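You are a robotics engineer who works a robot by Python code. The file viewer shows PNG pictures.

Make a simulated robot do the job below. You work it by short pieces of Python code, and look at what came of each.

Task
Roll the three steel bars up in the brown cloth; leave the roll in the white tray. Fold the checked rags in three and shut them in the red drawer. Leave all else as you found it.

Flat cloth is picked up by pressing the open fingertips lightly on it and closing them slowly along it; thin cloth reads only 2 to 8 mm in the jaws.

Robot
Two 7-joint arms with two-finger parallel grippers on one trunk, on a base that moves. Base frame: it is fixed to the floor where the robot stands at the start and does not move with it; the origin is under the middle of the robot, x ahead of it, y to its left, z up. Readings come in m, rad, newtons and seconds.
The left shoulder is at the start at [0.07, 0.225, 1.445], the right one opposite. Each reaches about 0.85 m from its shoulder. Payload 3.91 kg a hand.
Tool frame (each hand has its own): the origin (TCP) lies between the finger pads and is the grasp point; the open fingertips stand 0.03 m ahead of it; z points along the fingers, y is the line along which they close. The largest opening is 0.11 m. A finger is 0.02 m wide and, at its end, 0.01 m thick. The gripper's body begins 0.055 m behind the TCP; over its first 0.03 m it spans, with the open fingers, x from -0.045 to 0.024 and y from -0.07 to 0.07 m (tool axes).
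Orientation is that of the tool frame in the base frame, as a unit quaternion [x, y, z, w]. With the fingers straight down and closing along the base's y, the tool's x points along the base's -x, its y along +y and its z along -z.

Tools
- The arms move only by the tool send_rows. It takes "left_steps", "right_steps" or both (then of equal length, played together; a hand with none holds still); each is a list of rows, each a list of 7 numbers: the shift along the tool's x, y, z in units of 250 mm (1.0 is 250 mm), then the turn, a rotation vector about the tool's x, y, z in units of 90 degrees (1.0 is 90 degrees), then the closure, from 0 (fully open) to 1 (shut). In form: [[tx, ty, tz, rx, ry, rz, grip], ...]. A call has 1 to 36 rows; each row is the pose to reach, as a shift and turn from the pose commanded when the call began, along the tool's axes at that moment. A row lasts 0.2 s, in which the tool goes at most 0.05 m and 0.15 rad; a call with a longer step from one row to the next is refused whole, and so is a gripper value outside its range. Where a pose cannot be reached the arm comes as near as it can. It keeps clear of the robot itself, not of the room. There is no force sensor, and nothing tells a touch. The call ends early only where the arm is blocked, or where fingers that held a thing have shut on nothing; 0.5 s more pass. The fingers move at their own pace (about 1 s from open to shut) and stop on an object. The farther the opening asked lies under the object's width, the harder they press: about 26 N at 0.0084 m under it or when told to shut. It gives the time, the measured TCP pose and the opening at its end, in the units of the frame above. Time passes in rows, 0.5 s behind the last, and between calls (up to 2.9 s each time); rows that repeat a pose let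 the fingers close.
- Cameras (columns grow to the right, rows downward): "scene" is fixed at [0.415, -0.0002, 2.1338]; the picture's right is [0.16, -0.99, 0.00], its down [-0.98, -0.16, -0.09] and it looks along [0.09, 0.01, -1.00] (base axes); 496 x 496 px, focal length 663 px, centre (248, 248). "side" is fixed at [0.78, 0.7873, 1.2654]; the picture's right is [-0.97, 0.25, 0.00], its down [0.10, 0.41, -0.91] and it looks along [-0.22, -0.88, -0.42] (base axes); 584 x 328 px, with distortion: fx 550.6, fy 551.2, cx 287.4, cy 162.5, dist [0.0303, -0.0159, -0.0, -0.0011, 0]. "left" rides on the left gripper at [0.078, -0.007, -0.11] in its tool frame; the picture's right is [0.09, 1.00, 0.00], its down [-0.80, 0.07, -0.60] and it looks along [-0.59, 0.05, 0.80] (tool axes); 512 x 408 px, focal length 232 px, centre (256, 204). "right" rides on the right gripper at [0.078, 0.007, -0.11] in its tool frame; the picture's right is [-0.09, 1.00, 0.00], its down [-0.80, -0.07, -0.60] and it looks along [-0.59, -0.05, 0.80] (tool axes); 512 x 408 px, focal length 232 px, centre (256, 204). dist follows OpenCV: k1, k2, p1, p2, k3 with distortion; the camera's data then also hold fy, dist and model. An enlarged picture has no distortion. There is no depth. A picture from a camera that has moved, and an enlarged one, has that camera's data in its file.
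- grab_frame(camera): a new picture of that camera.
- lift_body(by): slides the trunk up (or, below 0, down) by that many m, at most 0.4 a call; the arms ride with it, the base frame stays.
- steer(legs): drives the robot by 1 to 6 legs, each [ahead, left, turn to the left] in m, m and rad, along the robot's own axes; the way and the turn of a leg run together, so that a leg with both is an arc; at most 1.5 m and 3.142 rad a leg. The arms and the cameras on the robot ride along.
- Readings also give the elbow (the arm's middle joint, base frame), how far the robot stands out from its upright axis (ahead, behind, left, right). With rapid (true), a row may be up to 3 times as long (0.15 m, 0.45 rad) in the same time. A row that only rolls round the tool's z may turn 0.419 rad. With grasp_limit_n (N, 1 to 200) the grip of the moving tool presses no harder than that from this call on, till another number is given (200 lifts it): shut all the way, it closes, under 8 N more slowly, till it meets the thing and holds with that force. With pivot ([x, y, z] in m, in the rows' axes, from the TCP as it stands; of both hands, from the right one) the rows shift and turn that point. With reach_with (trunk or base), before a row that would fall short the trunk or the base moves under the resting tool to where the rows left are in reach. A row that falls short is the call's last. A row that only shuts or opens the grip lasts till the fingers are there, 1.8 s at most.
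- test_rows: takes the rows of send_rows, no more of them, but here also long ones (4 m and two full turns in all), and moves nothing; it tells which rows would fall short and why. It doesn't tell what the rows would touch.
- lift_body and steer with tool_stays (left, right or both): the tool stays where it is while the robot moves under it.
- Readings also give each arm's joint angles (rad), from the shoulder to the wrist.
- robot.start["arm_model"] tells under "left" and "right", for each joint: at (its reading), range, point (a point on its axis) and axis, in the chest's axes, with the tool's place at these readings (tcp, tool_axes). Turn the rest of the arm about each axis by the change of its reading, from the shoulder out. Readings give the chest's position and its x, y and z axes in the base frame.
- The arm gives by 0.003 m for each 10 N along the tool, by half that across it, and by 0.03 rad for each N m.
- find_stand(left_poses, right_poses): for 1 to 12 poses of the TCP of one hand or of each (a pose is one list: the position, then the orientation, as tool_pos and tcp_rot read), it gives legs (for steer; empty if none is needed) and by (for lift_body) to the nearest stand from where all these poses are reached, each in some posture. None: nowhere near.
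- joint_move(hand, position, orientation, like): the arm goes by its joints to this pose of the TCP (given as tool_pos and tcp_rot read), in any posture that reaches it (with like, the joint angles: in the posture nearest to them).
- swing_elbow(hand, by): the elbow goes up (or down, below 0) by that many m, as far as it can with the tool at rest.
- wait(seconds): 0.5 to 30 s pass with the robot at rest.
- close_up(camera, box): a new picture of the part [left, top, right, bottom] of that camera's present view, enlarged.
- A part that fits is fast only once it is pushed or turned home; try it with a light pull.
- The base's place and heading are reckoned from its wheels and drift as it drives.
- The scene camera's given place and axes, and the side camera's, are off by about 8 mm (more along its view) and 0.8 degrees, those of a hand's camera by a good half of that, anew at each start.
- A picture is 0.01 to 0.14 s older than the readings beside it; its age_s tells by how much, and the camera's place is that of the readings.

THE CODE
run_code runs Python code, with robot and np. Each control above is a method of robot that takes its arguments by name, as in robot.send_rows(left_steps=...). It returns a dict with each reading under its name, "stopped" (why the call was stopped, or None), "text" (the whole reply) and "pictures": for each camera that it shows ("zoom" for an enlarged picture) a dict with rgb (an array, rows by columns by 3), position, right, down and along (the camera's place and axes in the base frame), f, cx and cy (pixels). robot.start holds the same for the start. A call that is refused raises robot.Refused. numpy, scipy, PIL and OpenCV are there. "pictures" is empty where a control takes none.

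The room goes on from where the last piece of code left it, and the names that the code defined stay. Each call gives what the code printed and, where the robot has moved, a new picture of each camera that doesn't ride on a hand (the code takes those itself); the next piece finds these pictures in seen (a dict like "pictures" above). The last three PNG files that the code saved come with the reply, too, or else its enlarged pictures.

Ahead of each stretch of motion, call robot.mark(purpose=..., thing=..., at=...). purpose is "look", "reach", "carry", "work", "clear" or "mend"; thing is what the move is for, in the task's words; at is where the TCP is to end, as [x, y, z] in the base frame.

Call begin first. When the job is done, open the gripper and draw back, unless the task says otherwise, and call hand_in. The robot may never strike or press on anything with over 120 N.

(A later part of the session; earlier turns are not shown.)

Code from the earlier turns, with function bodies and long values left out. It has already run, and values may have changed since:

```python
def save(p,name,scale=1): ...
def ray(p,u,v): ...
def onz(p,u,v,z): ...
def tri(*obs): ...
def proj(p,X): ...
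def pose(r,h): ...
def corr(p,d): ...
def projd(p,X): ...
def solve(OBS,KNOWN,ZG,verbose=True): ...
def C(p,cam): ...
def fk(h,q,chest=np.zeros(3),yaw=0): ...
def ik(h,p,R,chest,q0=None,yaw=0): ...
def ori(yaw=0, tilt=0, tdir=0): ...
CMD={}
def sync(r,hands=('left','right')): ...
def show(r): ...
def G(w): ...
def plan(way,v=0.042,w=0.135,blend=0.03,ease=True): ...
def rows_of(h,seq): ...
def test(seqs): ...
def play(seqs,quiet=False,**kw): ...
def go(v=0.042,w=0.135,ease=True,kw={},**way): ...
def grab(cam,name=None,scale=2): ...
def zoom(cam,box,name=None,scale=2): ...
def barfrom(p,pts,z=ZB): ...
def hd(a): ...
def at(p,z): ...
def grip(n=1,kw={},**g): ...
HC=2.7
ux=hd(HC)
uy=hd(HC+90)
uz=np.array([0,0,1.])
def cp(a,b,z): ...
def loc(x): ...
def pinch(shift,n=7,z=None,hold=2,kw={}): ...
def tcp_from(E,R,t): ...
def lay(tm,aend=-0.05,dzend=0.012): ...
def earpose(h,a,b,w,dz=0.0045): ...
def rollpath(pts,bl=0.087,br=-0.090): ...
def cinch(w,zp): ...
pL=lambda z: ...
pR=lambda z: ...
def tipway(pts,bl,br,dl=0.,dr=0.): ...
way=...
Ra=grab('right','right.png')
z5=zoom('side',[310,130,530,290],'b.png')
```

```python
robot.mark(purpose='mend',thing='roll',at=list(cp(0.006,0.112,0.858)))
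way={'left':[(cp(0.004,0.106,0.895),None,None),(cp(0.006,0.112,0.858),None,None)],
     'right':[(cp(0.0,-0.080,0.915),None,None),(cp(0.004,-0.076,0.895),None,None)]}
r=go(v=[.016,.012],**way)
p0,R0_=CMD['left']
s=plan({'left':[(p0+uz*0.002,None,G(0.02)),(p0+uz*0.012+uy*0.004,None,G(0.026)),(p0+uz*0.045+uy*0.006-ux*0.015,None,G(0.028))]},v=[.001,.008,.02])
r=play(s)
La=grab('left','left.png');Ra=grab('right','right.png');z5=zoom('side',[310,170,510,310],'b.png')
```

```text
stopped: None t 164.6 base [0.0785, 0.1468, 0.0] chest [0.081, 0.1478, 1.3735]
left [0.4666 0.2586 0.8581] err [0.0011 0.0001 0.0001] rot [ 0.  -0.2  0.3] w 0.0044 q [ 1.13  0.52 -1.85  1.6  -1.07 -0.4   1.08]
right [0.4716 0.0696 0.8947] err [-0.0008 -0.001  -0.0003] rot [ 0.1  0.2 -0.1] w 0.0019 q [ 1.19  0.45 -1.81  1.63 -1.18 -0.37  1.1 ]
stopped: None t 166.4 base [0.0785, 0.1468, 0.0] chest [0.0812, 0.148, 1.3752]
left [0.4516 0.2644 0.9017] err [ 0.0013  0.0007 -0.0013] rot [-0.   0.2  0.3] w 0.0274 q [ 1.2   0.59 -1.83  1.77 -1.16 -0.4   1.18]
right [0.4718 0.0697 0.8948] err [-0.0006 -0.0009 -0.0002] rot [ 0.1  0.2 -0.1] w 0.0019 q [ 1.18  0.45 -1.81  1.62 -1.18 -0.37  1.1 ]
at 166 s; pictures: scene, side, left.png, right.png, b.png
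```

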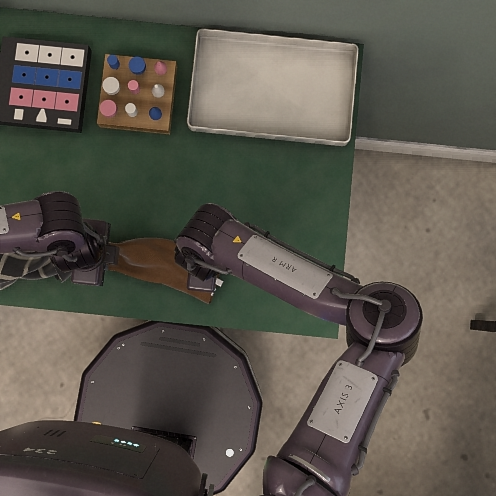

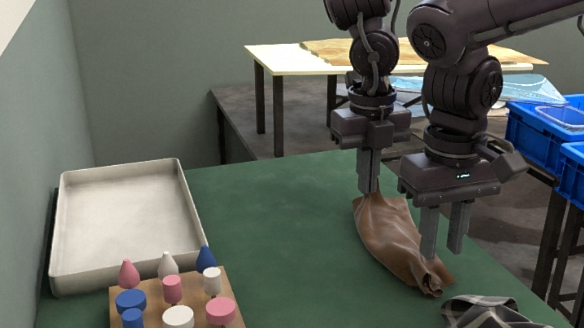

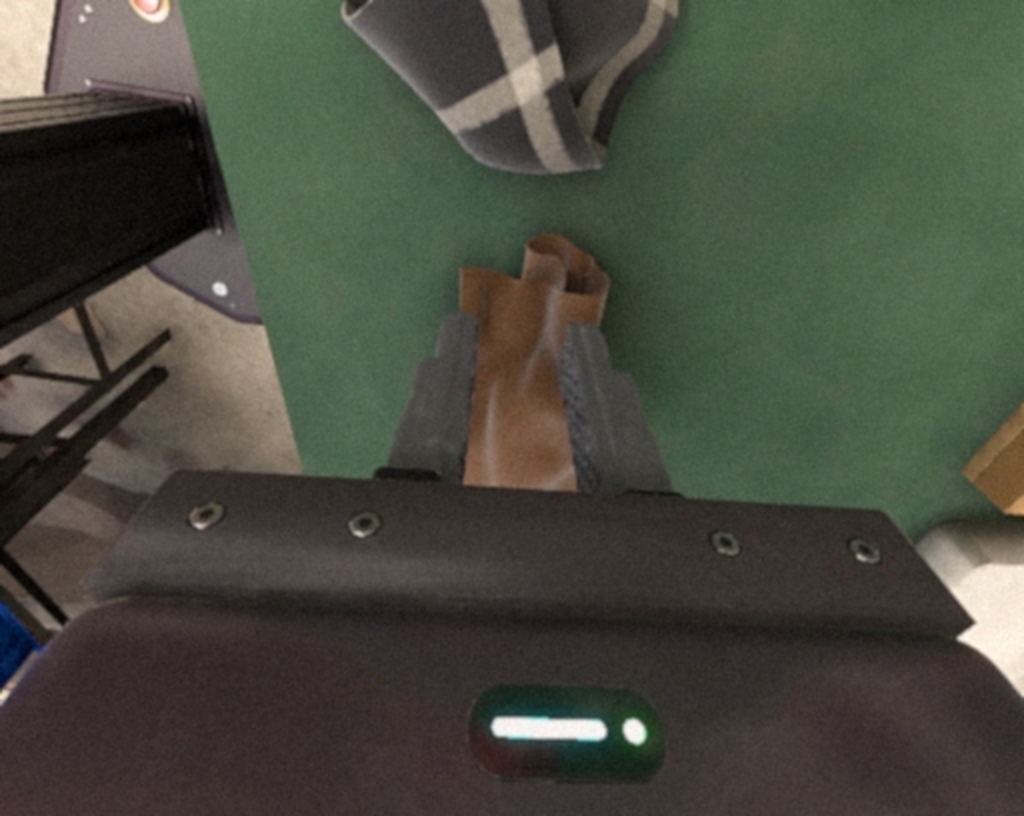

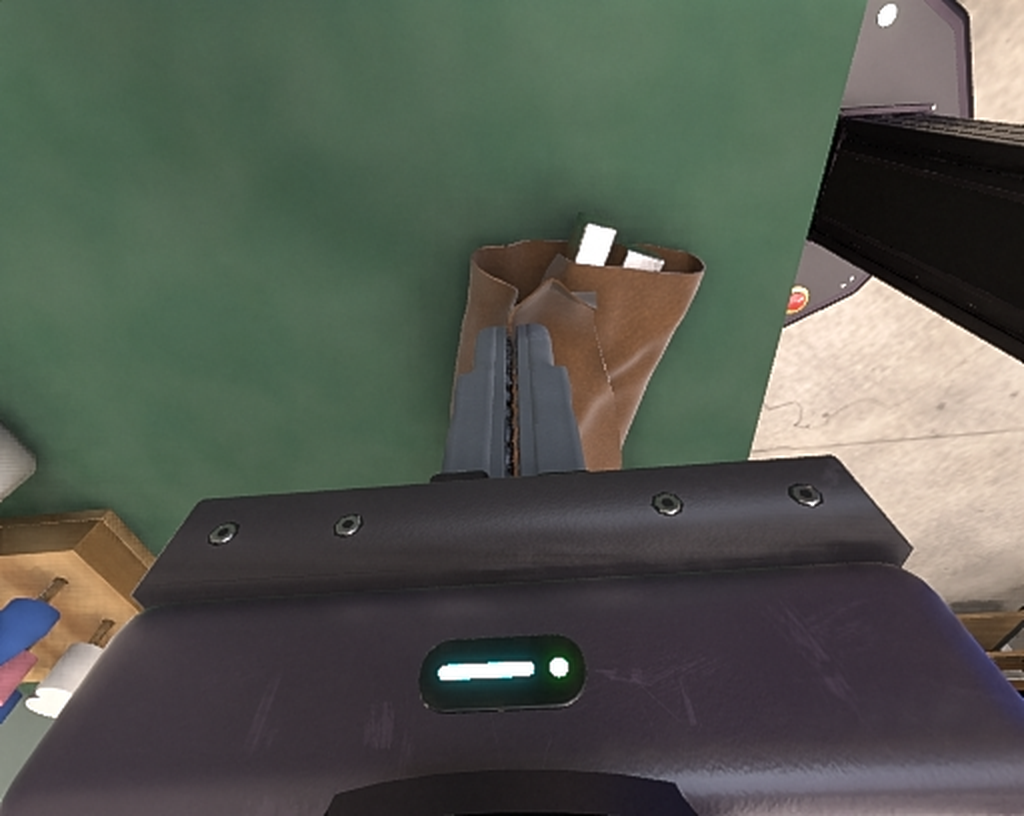

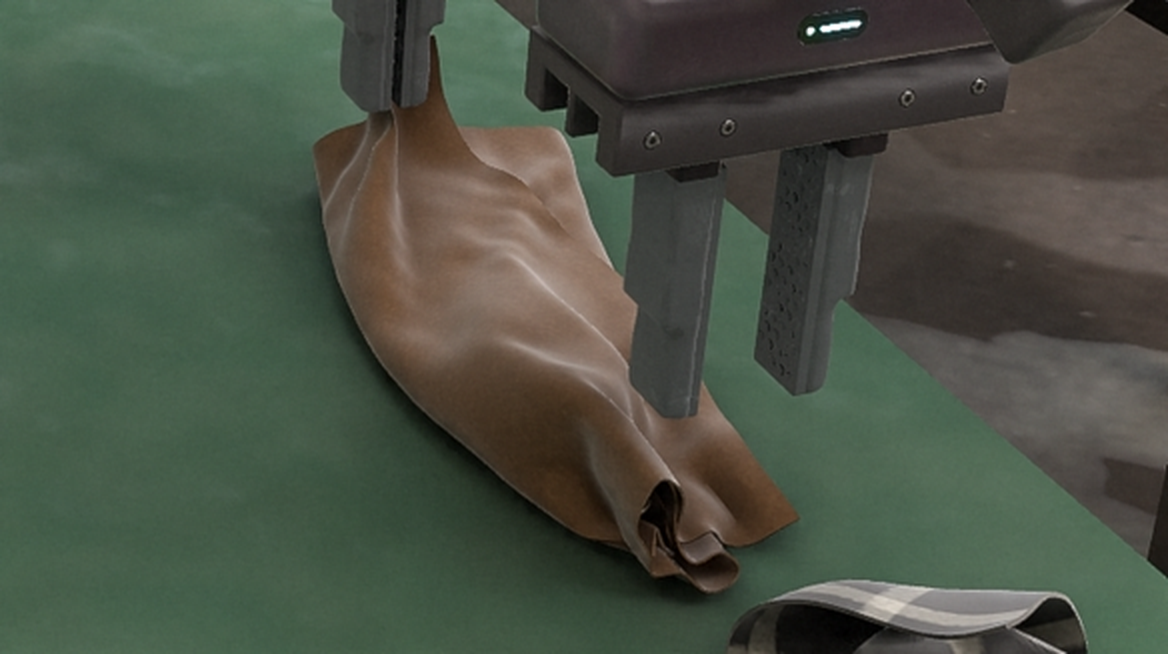

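```python
za=zoom('left',[205,105,325,215],'left.png');z6=zoom('side',[400,235,470,305],'a.png')
print(loc(tri((La,460/2,268/2),(z5,798/2,520/2))[0]),tri((La,460/2,268/2),(z5,798/2,520/2))[1])
for u,v,z in [(460,310,.826),(490,272,.821),(520,280,.822),(525,250,.826),(465,480,.825)]: print((u,v),loc(onz(La,u/2,v/2,z)))
for u,v in [(760,540),(735,545),(740,440),(705,385)]: print(loc(onz(z5,u/2,v/2,0.822)),loc(onz(z5,u/2,v/2,0.83)))
```

```text
[-0.0317  0.1259  0.8285] [0.0001, 0.0001]
(460, 310) [-0.0314  0.1071  0.826 ]
(490, 272) [-0.0201  0.1226  0.821 ]
(520, 280) [-0.0077  0.1207  0.822 ]
(525, 250) [-0.0072  0.1343  0.826 ]
(465, 480) [-0.0262  0.0066  0.825 ]
[-0.0225  0.1234  0.822 ] [-0.0158  0.1324  0.83  ]
[-0.0147  0.1233  0.822 ] [-0.0082  0.1324  0.83  ]
[-0.0426  0.0801  0.822 ] [-0.0356  0.09    0.83  ]
[-0.0478  0.0519  0.822 ] [-0.0407  0.0623  0.83  ]
at 166 s; pictures: left.png, a.png
```

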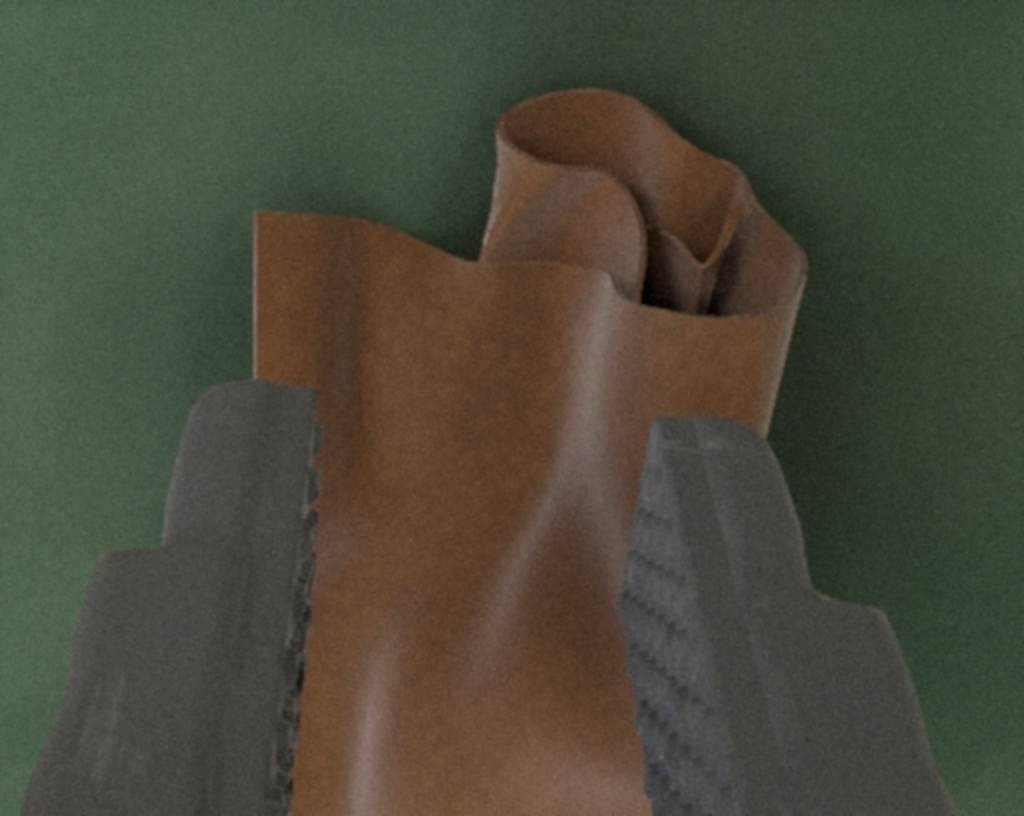

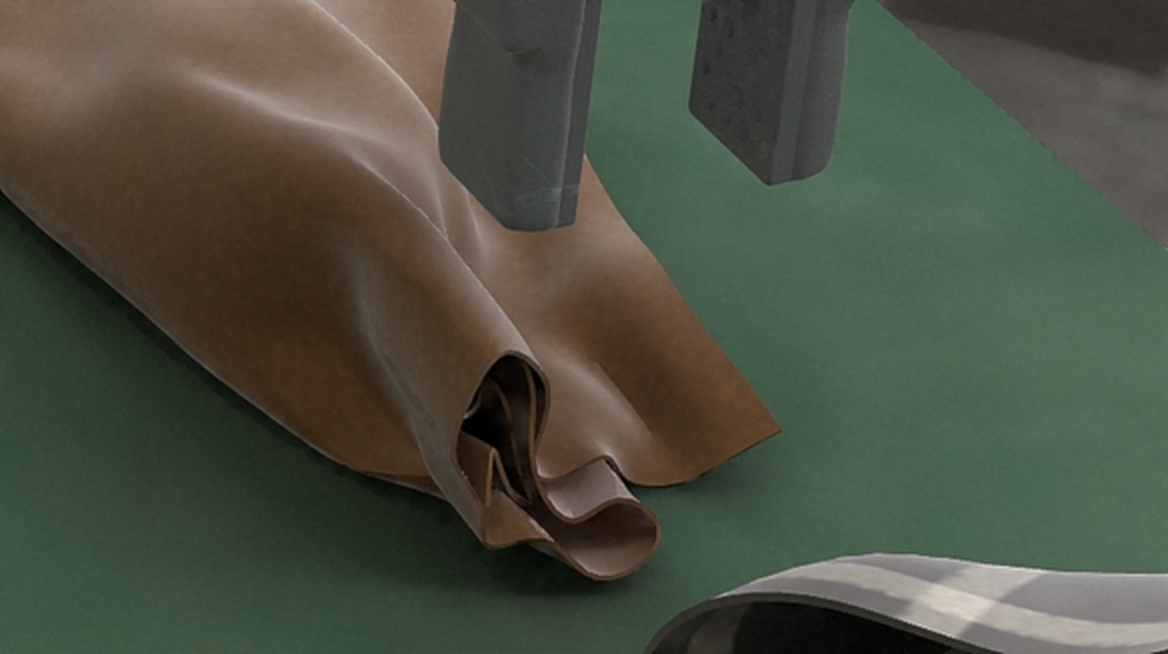

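```python
robot.mark(purpose='mend',thing='brown cloth',at=list(cp(-0.018,0.108,0.849)))
r=go(v=[.02,.015,.006],left=[(cp(-0.027,0.108,0.88),None,G(0.022)),(cp(-0.027,0.108,0.856),None,None),(cp(-0.027,0.108,0.8495),None,None)])
r=pinch({'left':ux*0.009},n=5,z=0.8495)
za=zoom('left',[205,105,325,215],'left.png');z5=zoom('side',[310,170,510,310],'b.png')
```

```text
stopped: None t 168.0 base [0.0785, 0.1468, 0.0] chest [0.0799, 0.148, 1.3754]
left [0.4337 0.2537 0.8514] err [0.001  0.0008 0.0019] rot [ 0.2 -0.5  0.3] w 0.0213 q [ 1.09  0.53 -1.88  1.67 -1.04 -0.47  1.13]
right [0.4712 0.0697 0.8951] err [-0.0012 -0.0009  0.0001] rot [ 0.1  0.1 -0.1] w 0.0019 q [ 1.18  0.45 -1.81  1.62 -1.17 -0.37  1.1 ]
stopped: None t 169.6 base [0.0784, 0.1467, 0.0] chest [0.0792, 0.1477, 1.3753]
left [0.4408 0.2533 0.8515] err [-0.0009 -0.      0.002 ] rot [ 0.1  0.1 -0.1] w 0.0019 q [ 1.1   0.52 -1.87  1.64 -1.05 -0.44  1.11]
right [0.4713 0.0695 0.895 ] err [-0.0011 -0.0011  0.    ] rot [ 0.1  0.2 -0.1] w 0.0019 q [ 1.18  0.45 -1.81  1.62 -1.17 -0.36  1.09]
at 170 s; pictures: scene, side, left.png, b.png
```

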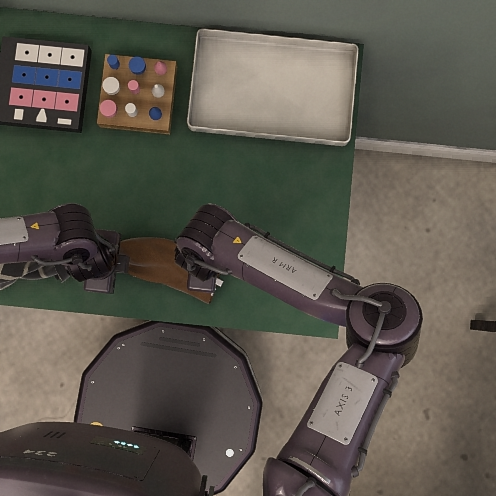

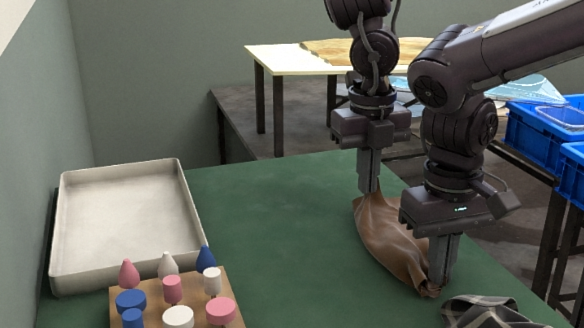

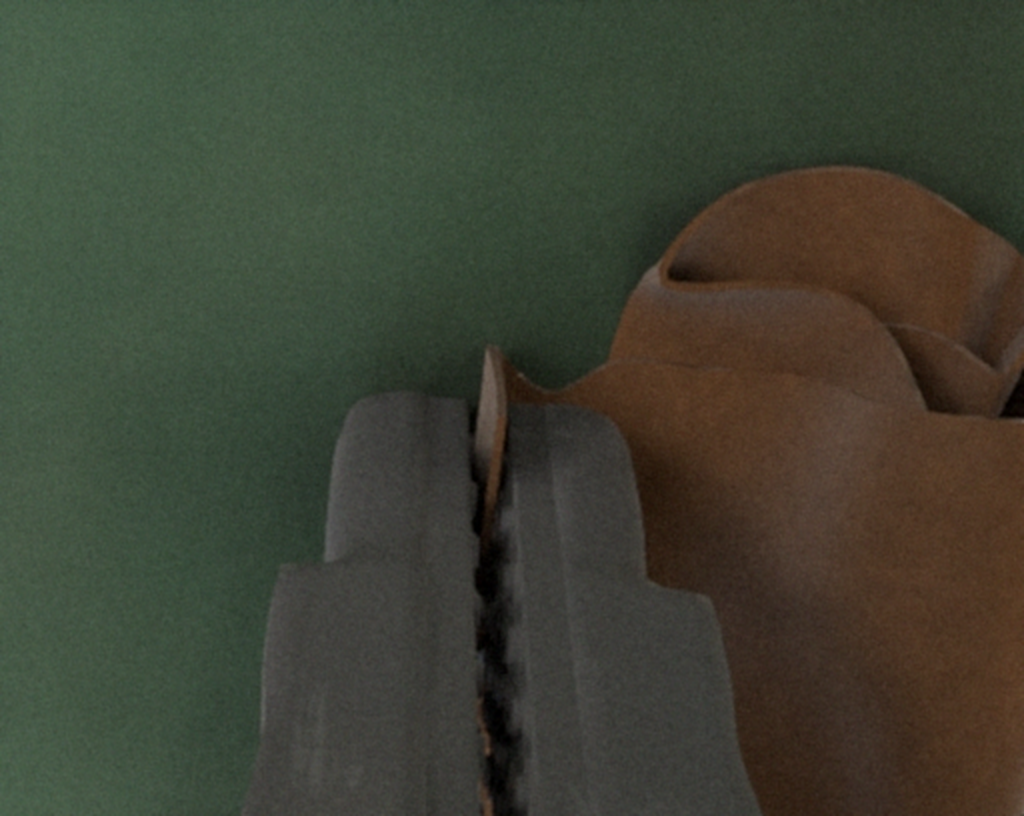

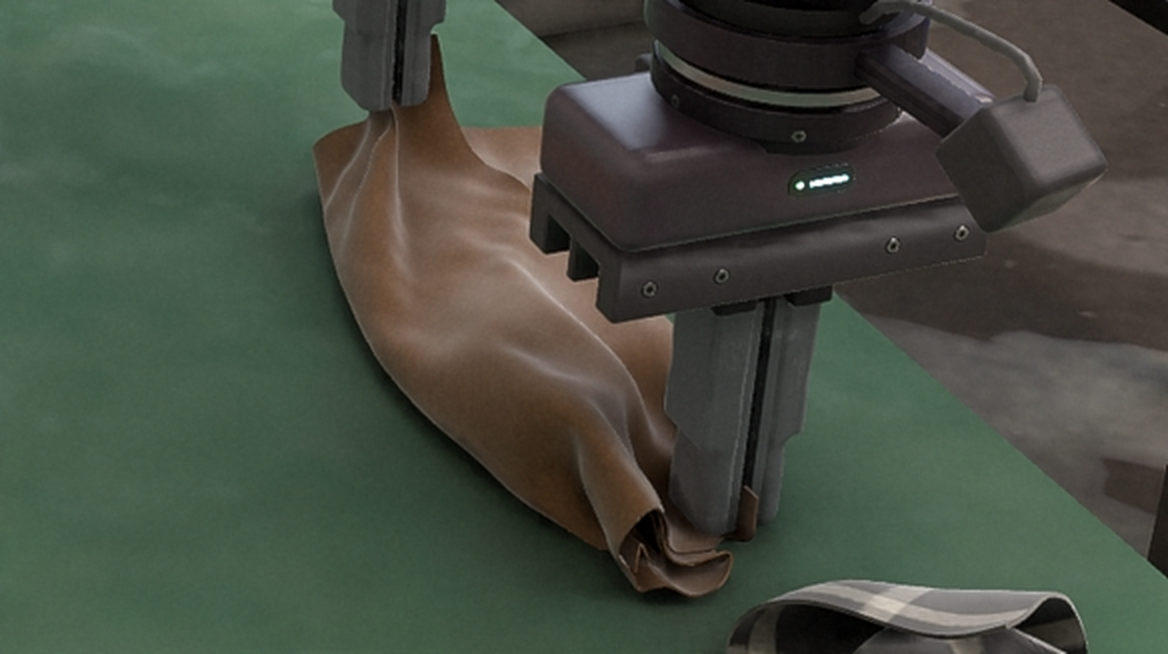

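```python
robot.mark(purpose='mend',thing='brown cloth',at=list(cp(0.13,-0.19,0.965)))
way={'left':[(cp(-0.005,0.105,0.90),None,None),(cp(0.05,0.085,0.95),None,None),(cp(0.135,0.005,0.985),None,None)],
     'right':[(cp(0.015,-0.085,0.905),None,None),(cp(0.055,-0.110,0.925),None,None),(cp(0.13,-0.19,0.96),None,None)]}
s=plan(way,v=[.02,.02,.02]); t_=test(s)
if 'every row' in t_['text']: r=play(s)
La=grab('left','left.png');Ra=grab('right','right.png');z5=zoom('side',[200,100,460,290],'b.png')
```

```text
15 rows: every row is in reach
stopped: None t 173.8 base [0.0785, 0.1468, 0.0] chest [0.0824, 0.1467, 1.3743]
left [0.5997 0.1579 0.9841] err [ 0.0003  0.0002 -0.0009] rot [0.2 0.  0.1] w 0.0019 q [ 1.42  0.12 -1.77  1.14 -1.31 -0.06  1.08]
right [ 0.6027 -0.0386  0.9586] err [-0.0009 -0.0012 -0.0014] rot [ 0.3  0.3 -0.1] w 0.0019 q [ 1.36  0.58 -1.74  1.35 -1.25 -0.11  0.72]
at 174 s; pictures: scene, side, left.png, right.png, b.png
```

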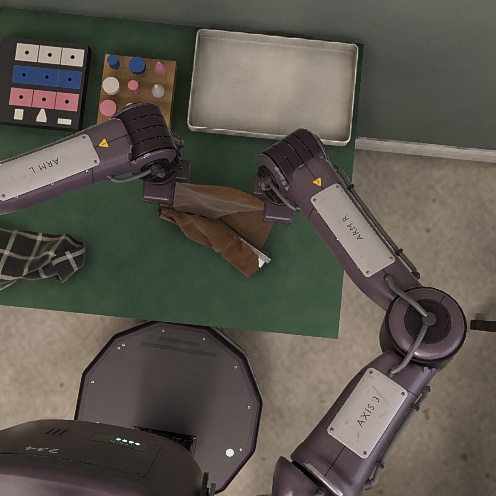

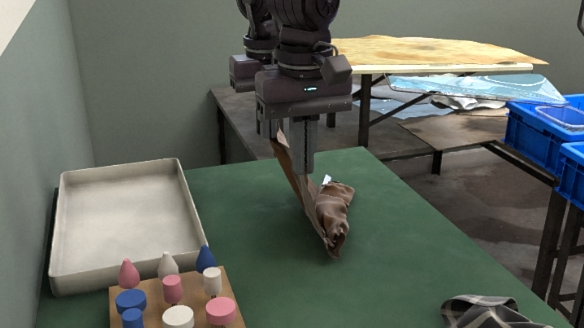

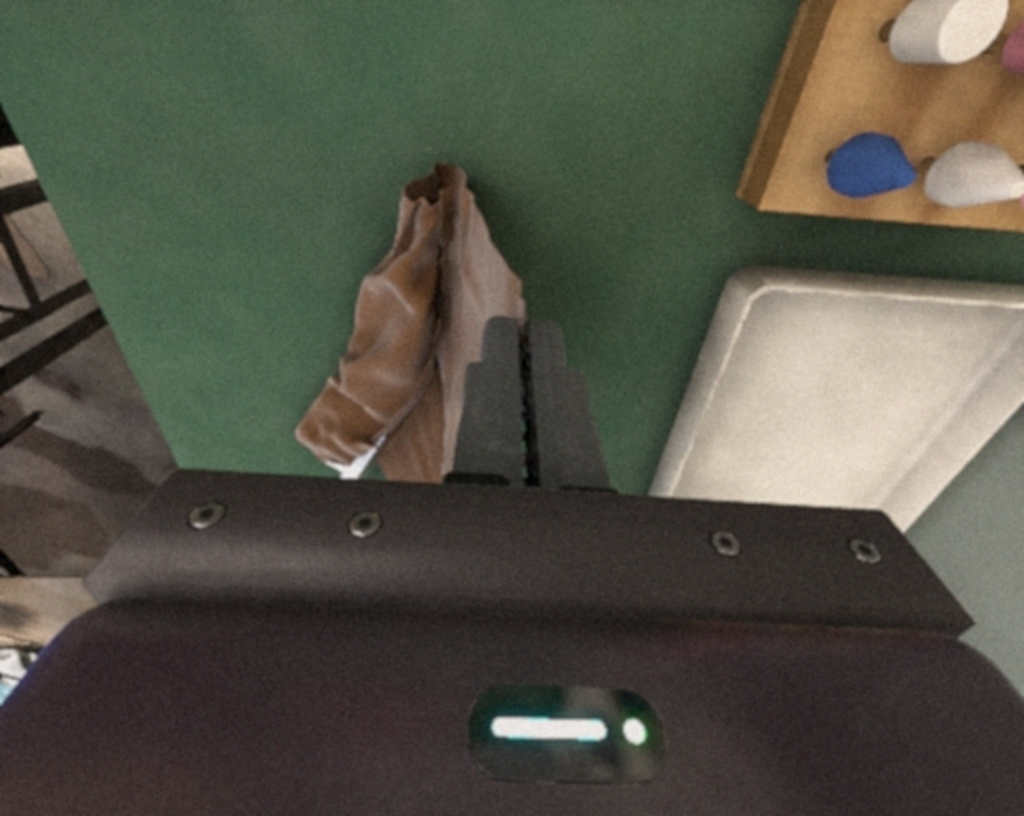

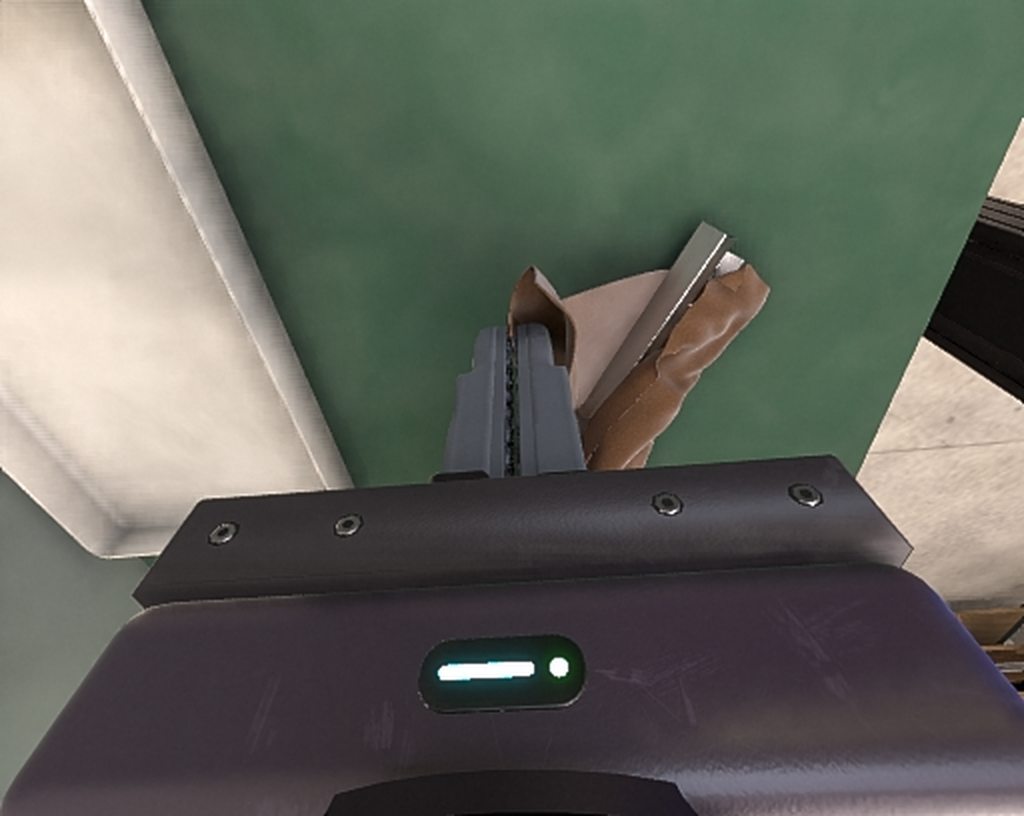

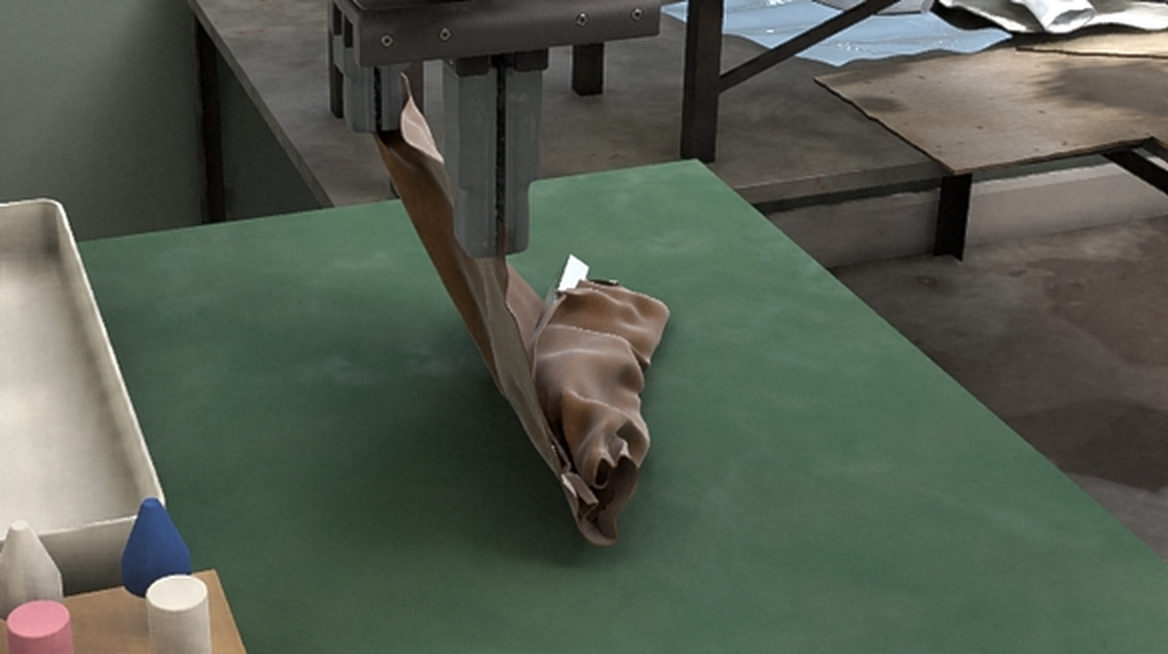

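```python
robot.mark(purpose='mend',thing='brown cloth',at=list(cp(0.125,-0.235,1.06)))
for ti in (0,-10,-20):
    way={'left':[(cp(0.135,-0.025,1.02),ori(-90+HC,ti/2,HC),None),(cp(0.125,-0.04,1.085),ori(-90+HC,ti,HC),None)],
         'right':[(cp(0.13,-0.22,0.995),ori(90+HC,ti/2,HC),None),(cp(0.125,-0.235,1.06),ori(90+HC,ti,HC),None)]}
    s=plan(way,v=[.015,.015]); t_=test(s)
    if 'every row' in t_['text']: r=play(s); break
La=grab('left','left.png');Ra=grab('right','right.png');z5=zoom('side',[180,40,480,280],'b.png')
```

```text
10 rows: every row is in reach
stopped: None t 176.7 base [0.0785, 0.1468, 0.0] chest [0.0824, 0.146, 1.3739]
left [0.5922 0.1118 1.0839] err [ 0.0007 -0.0004 -0.0011] rot [0.2 0.  0.1] w 0.0019 q [ 1.77 -0.   -1.95  1.25 -1.26  0.3   1.32]
right [ 0.5995 -0.0839  1.0598] err [-0.0012 -0.0013 -0.0002] rot [ 0.3  0.2 -0.1] w 0.0019 q [ 1.74  0.72 -1.97  1.56 -1.28  0.13  0.8 ]
at 177 s; pictures: scene, side, left.png, right.png, b.png
```

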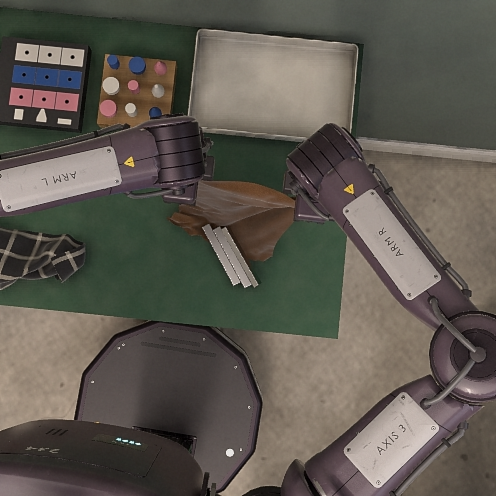

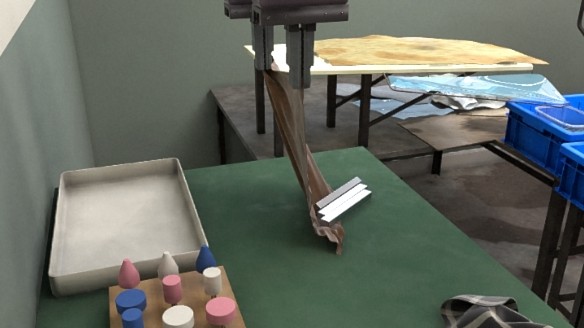

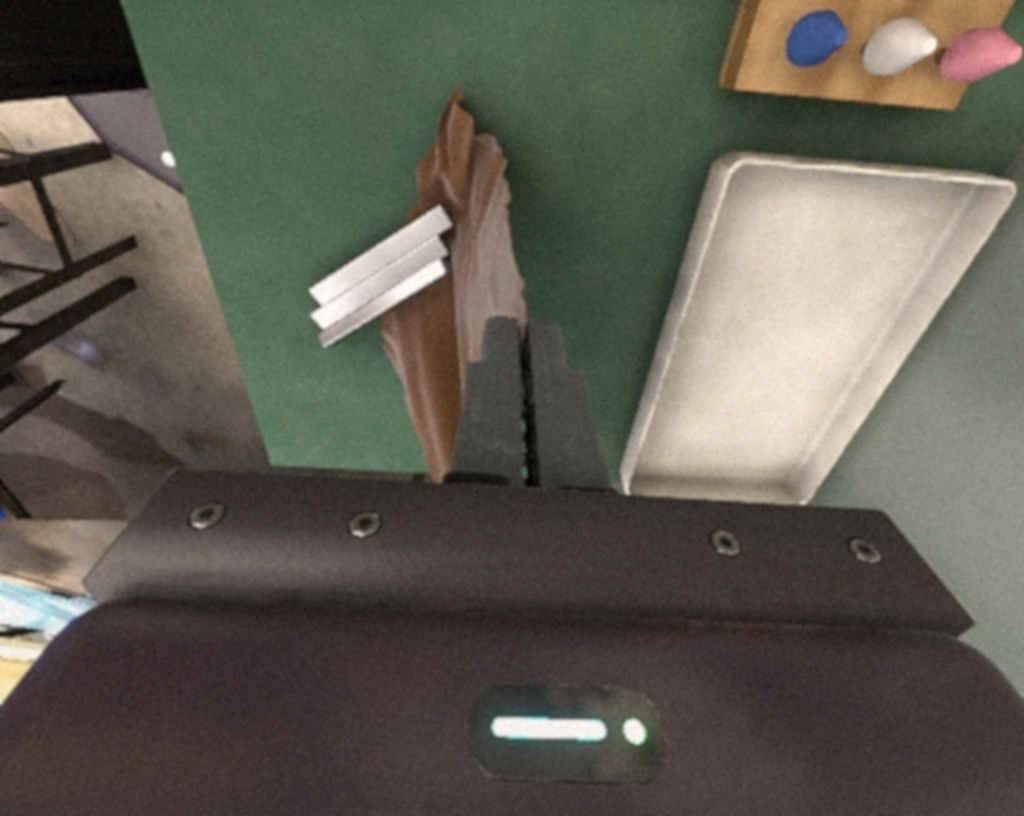

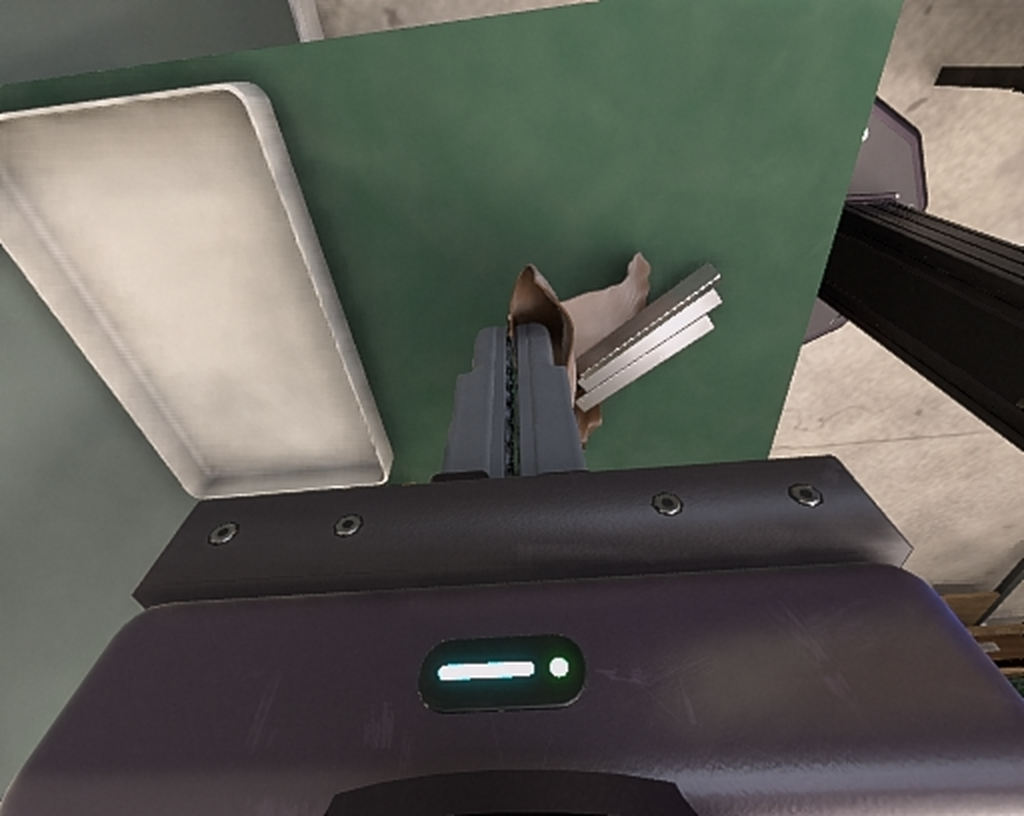

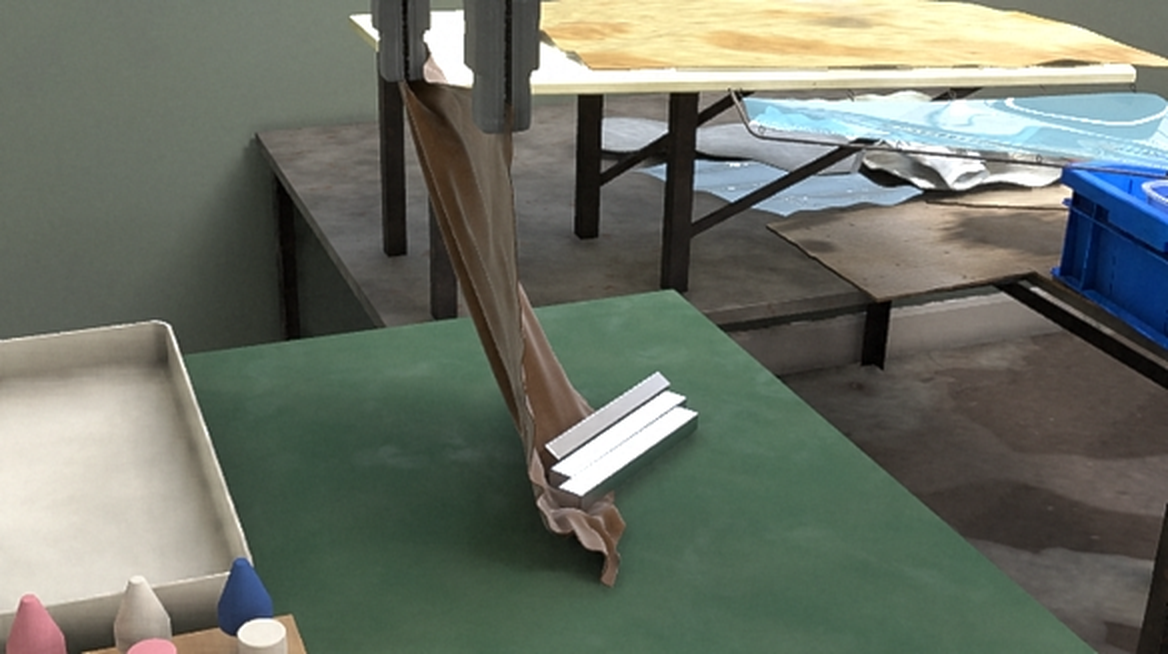

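```python
robot.mark(purpose='mend',thing='steel bars',at=list(cp(0.10,-0.42,1.0)))
way={'left':[(cp(0.115,-0.11,1.05),None,None),(cp(0.10,-0.225,1.02),None,None)],
     'right':[(cp(0.115,-0.305,1.025),None,None),(cp(0.10,-0.42,0.995),None,None)]}
s=plan(way,v=[.02,.02]); t_=test(s)
if 'every row' in t_['text']: r=play(s)
La=grab('left','left.png');z5=zoom('side',[180,40,480,280],'b.png')
```

```text
12 rows: left hand would fall short: row 7, 8, 9, 10, 11, 12 (row 7: the arm would meet the robot's body; short by 0.013 m and 0.0 rad; no clear posture reaches the last pose from here; it does with the base 0.0 m ahead and -0.1 to the left; it does with the tool turned by [-0.349, -0.384, 0.0] rad about the base axes; with reach_with the robot looks for a place from which the rows are in reach)
at 177 s; pictures: scene, side, left.png, b.png
```

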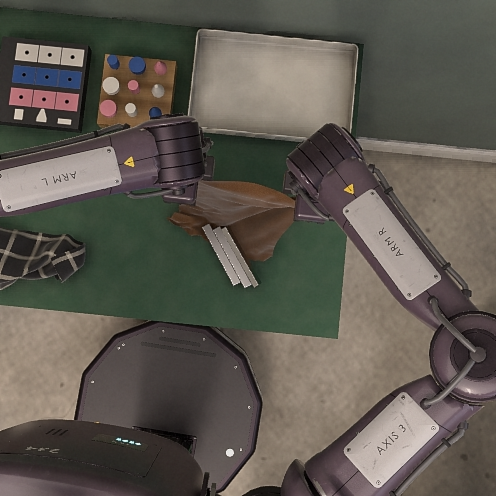

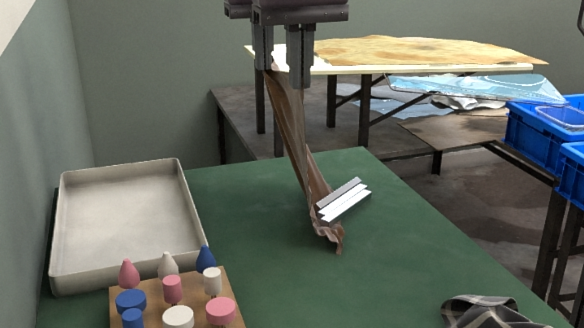

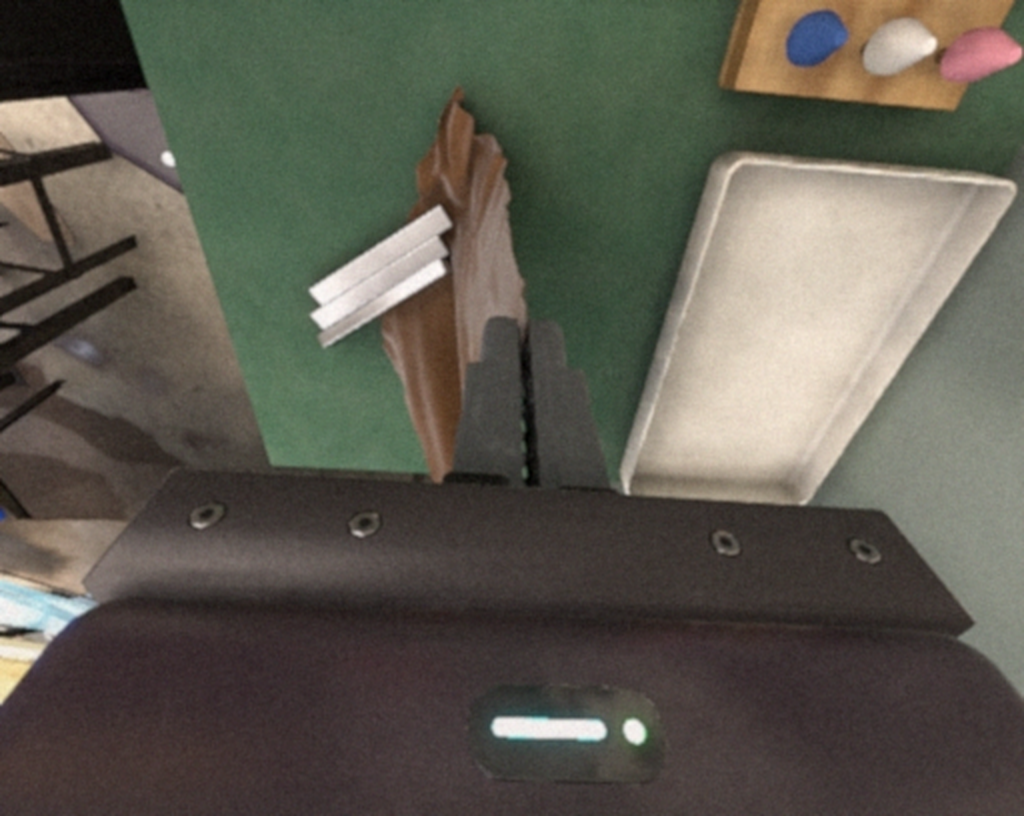

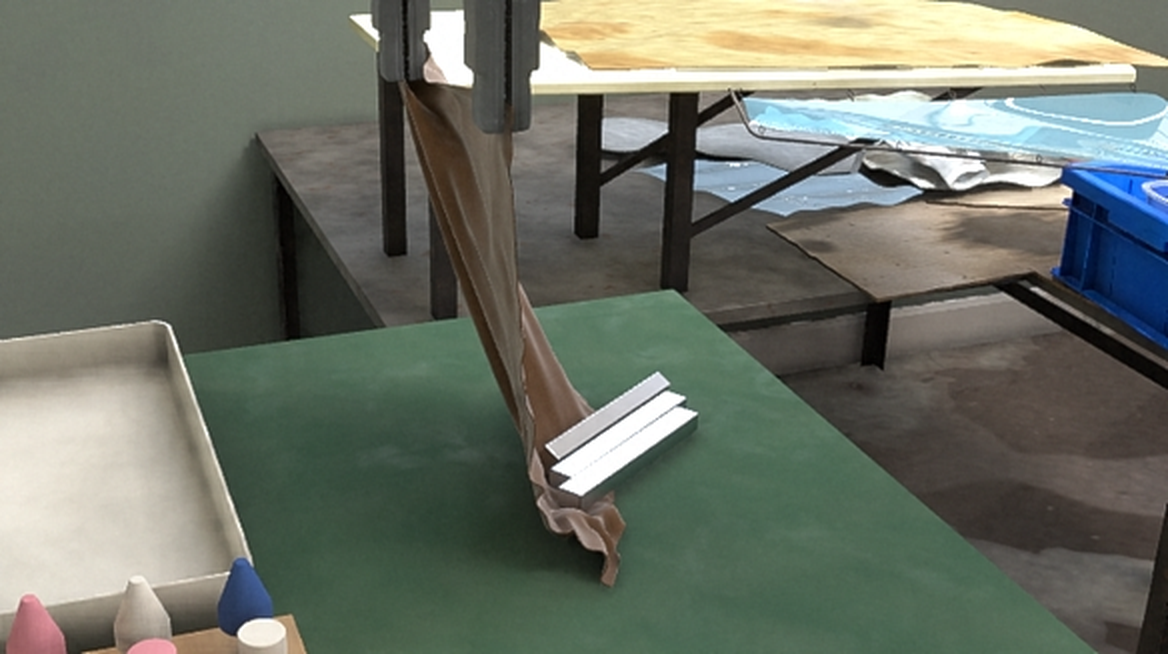

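```python
for ti,bl in ((25,-0.21),(35,-0.21),(35,-0.18)):
    way={'left':[(cp(0.115,-0.10,1.047),ori(-90+HC,ti*.6,HC+90),None),(cp(0.105,bl,1.015),ori(-90+HC,ti,HC+90),None)],
         'right':[(cp(0.115,-0.30,1.025),None,None),(cp(0.105,bl-0.205,0.995),None,None)]}
    s=plan(way,v=[.02,.02]); t_=test(s)
    if 'every row' in t_['text']: r=play(s); break
La=grab('left','left.png');z5=zoom('side',[180,40,480,280],'b.png')
```

```text
12 rows: every row is in reach
stopped: None t 179.7 base [0.0785, 0.1468, 0.0] chest [0.082, 0.1445, 1.3738]
left [ 0.581  -0.0586  1.0136] err [ 0.0014 -0.0001 -0.0014] rot [ 0.1 -0.1 -0. ] w 0.0019 q [ 1.46 -0.19 -1.87  0.99 -0.86  0.18  1.3 ]
right [ 0.5877 -0.2641  0.9947] err [-0.0015 -0.0008 -0.0003] rot [ 0.3  0.2 -0.1] w 0.0019 q [ 1.67  0.98 -2.13  1.36 -1.12  0.15  0.36]
at 180 s; pictures: scene, side, left.png, b.png
```

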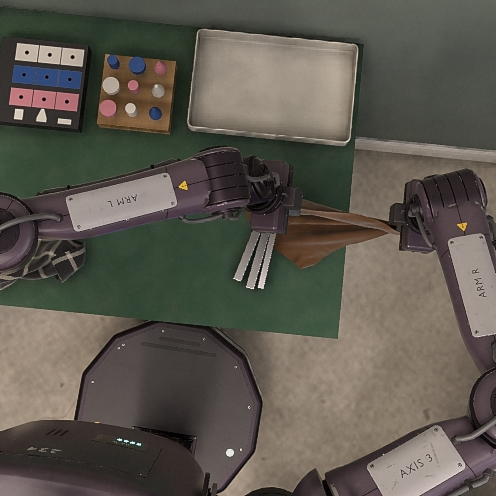

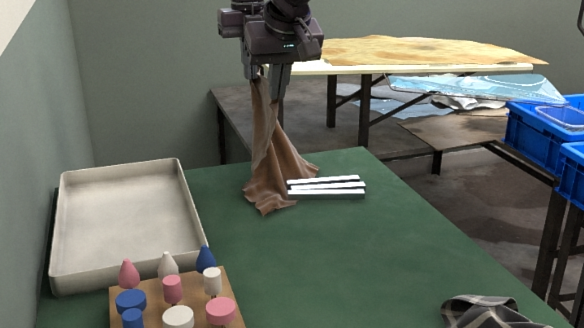

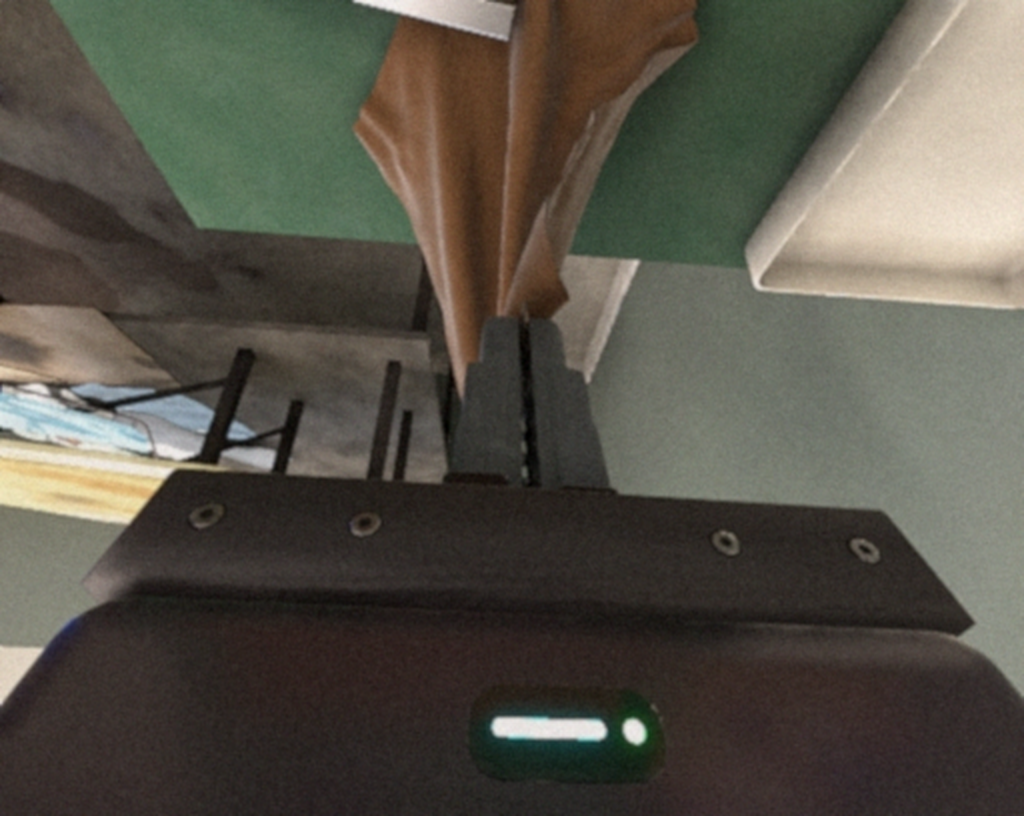

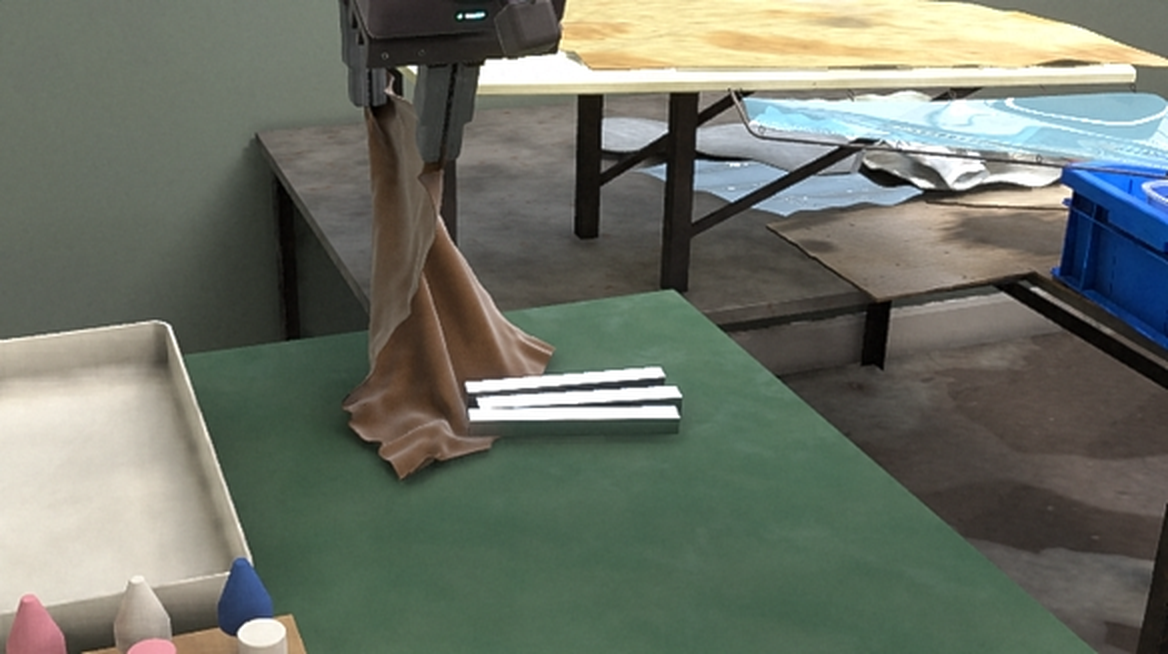

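```python
robot.mark(purpose='mend',thing='brown cloth',at=list(cp(0.19,-0.055,1.13)))
for ti in (-15,-25,-35):
    RLt=ori(-90+HC,ti,HC); RRt=ori(90+HC,ti,HC)
    way={'left':[(cp(0.165,-0.17,1.075),ori(-90+HC,25,HC+110),None),(cp(0.18,-0.07,1.145),ori(-90+HC,20,HC+140),None),(cp(0.19,0.15,1.15),RLt,None)],
         'right':[(cp(0.165,-0.37,1.055),ori(90+HC,ti/3,HC),None),(cp(0.18,-0.27,1.125),ori(90+HC,ti*.7,HC),None),(cp(0.19,-0.055,1.13),RRt,None)]}
    s=plan(way,v=[.02,.025,.03]); t_=test(s)
    if 'every row' in t_['text']: r=play(s); break
La=grab('left','left.png');Ra=grab('right','right.png')
```

```text
19 rows: every row is in reach
stopped: None t 184.8 base [0.0785, 0.1468, 0.0] chest [0.0825, 0.1481, 1.3745]
left [0.6476 0.305  1.1499] err [ 0.0001 -0.0001 -0.0001] rot [ 0.1 -0.1 -0.1] w 0.0019 q [ 1.96  0.56 -2.02  1.64 -1.2   0.08  1.11]
right [0.6567 0.0992 1.13  ] err [-0.0005 -0.0011  0.    ] rot [ 0.2  0.1 -0.2] w 0.0019 q [ 1.83  0.28 -1.9   1.44 -1.23  0.04  1.12]
at 186 s; pictures: scene, side, left.png, right.png
```

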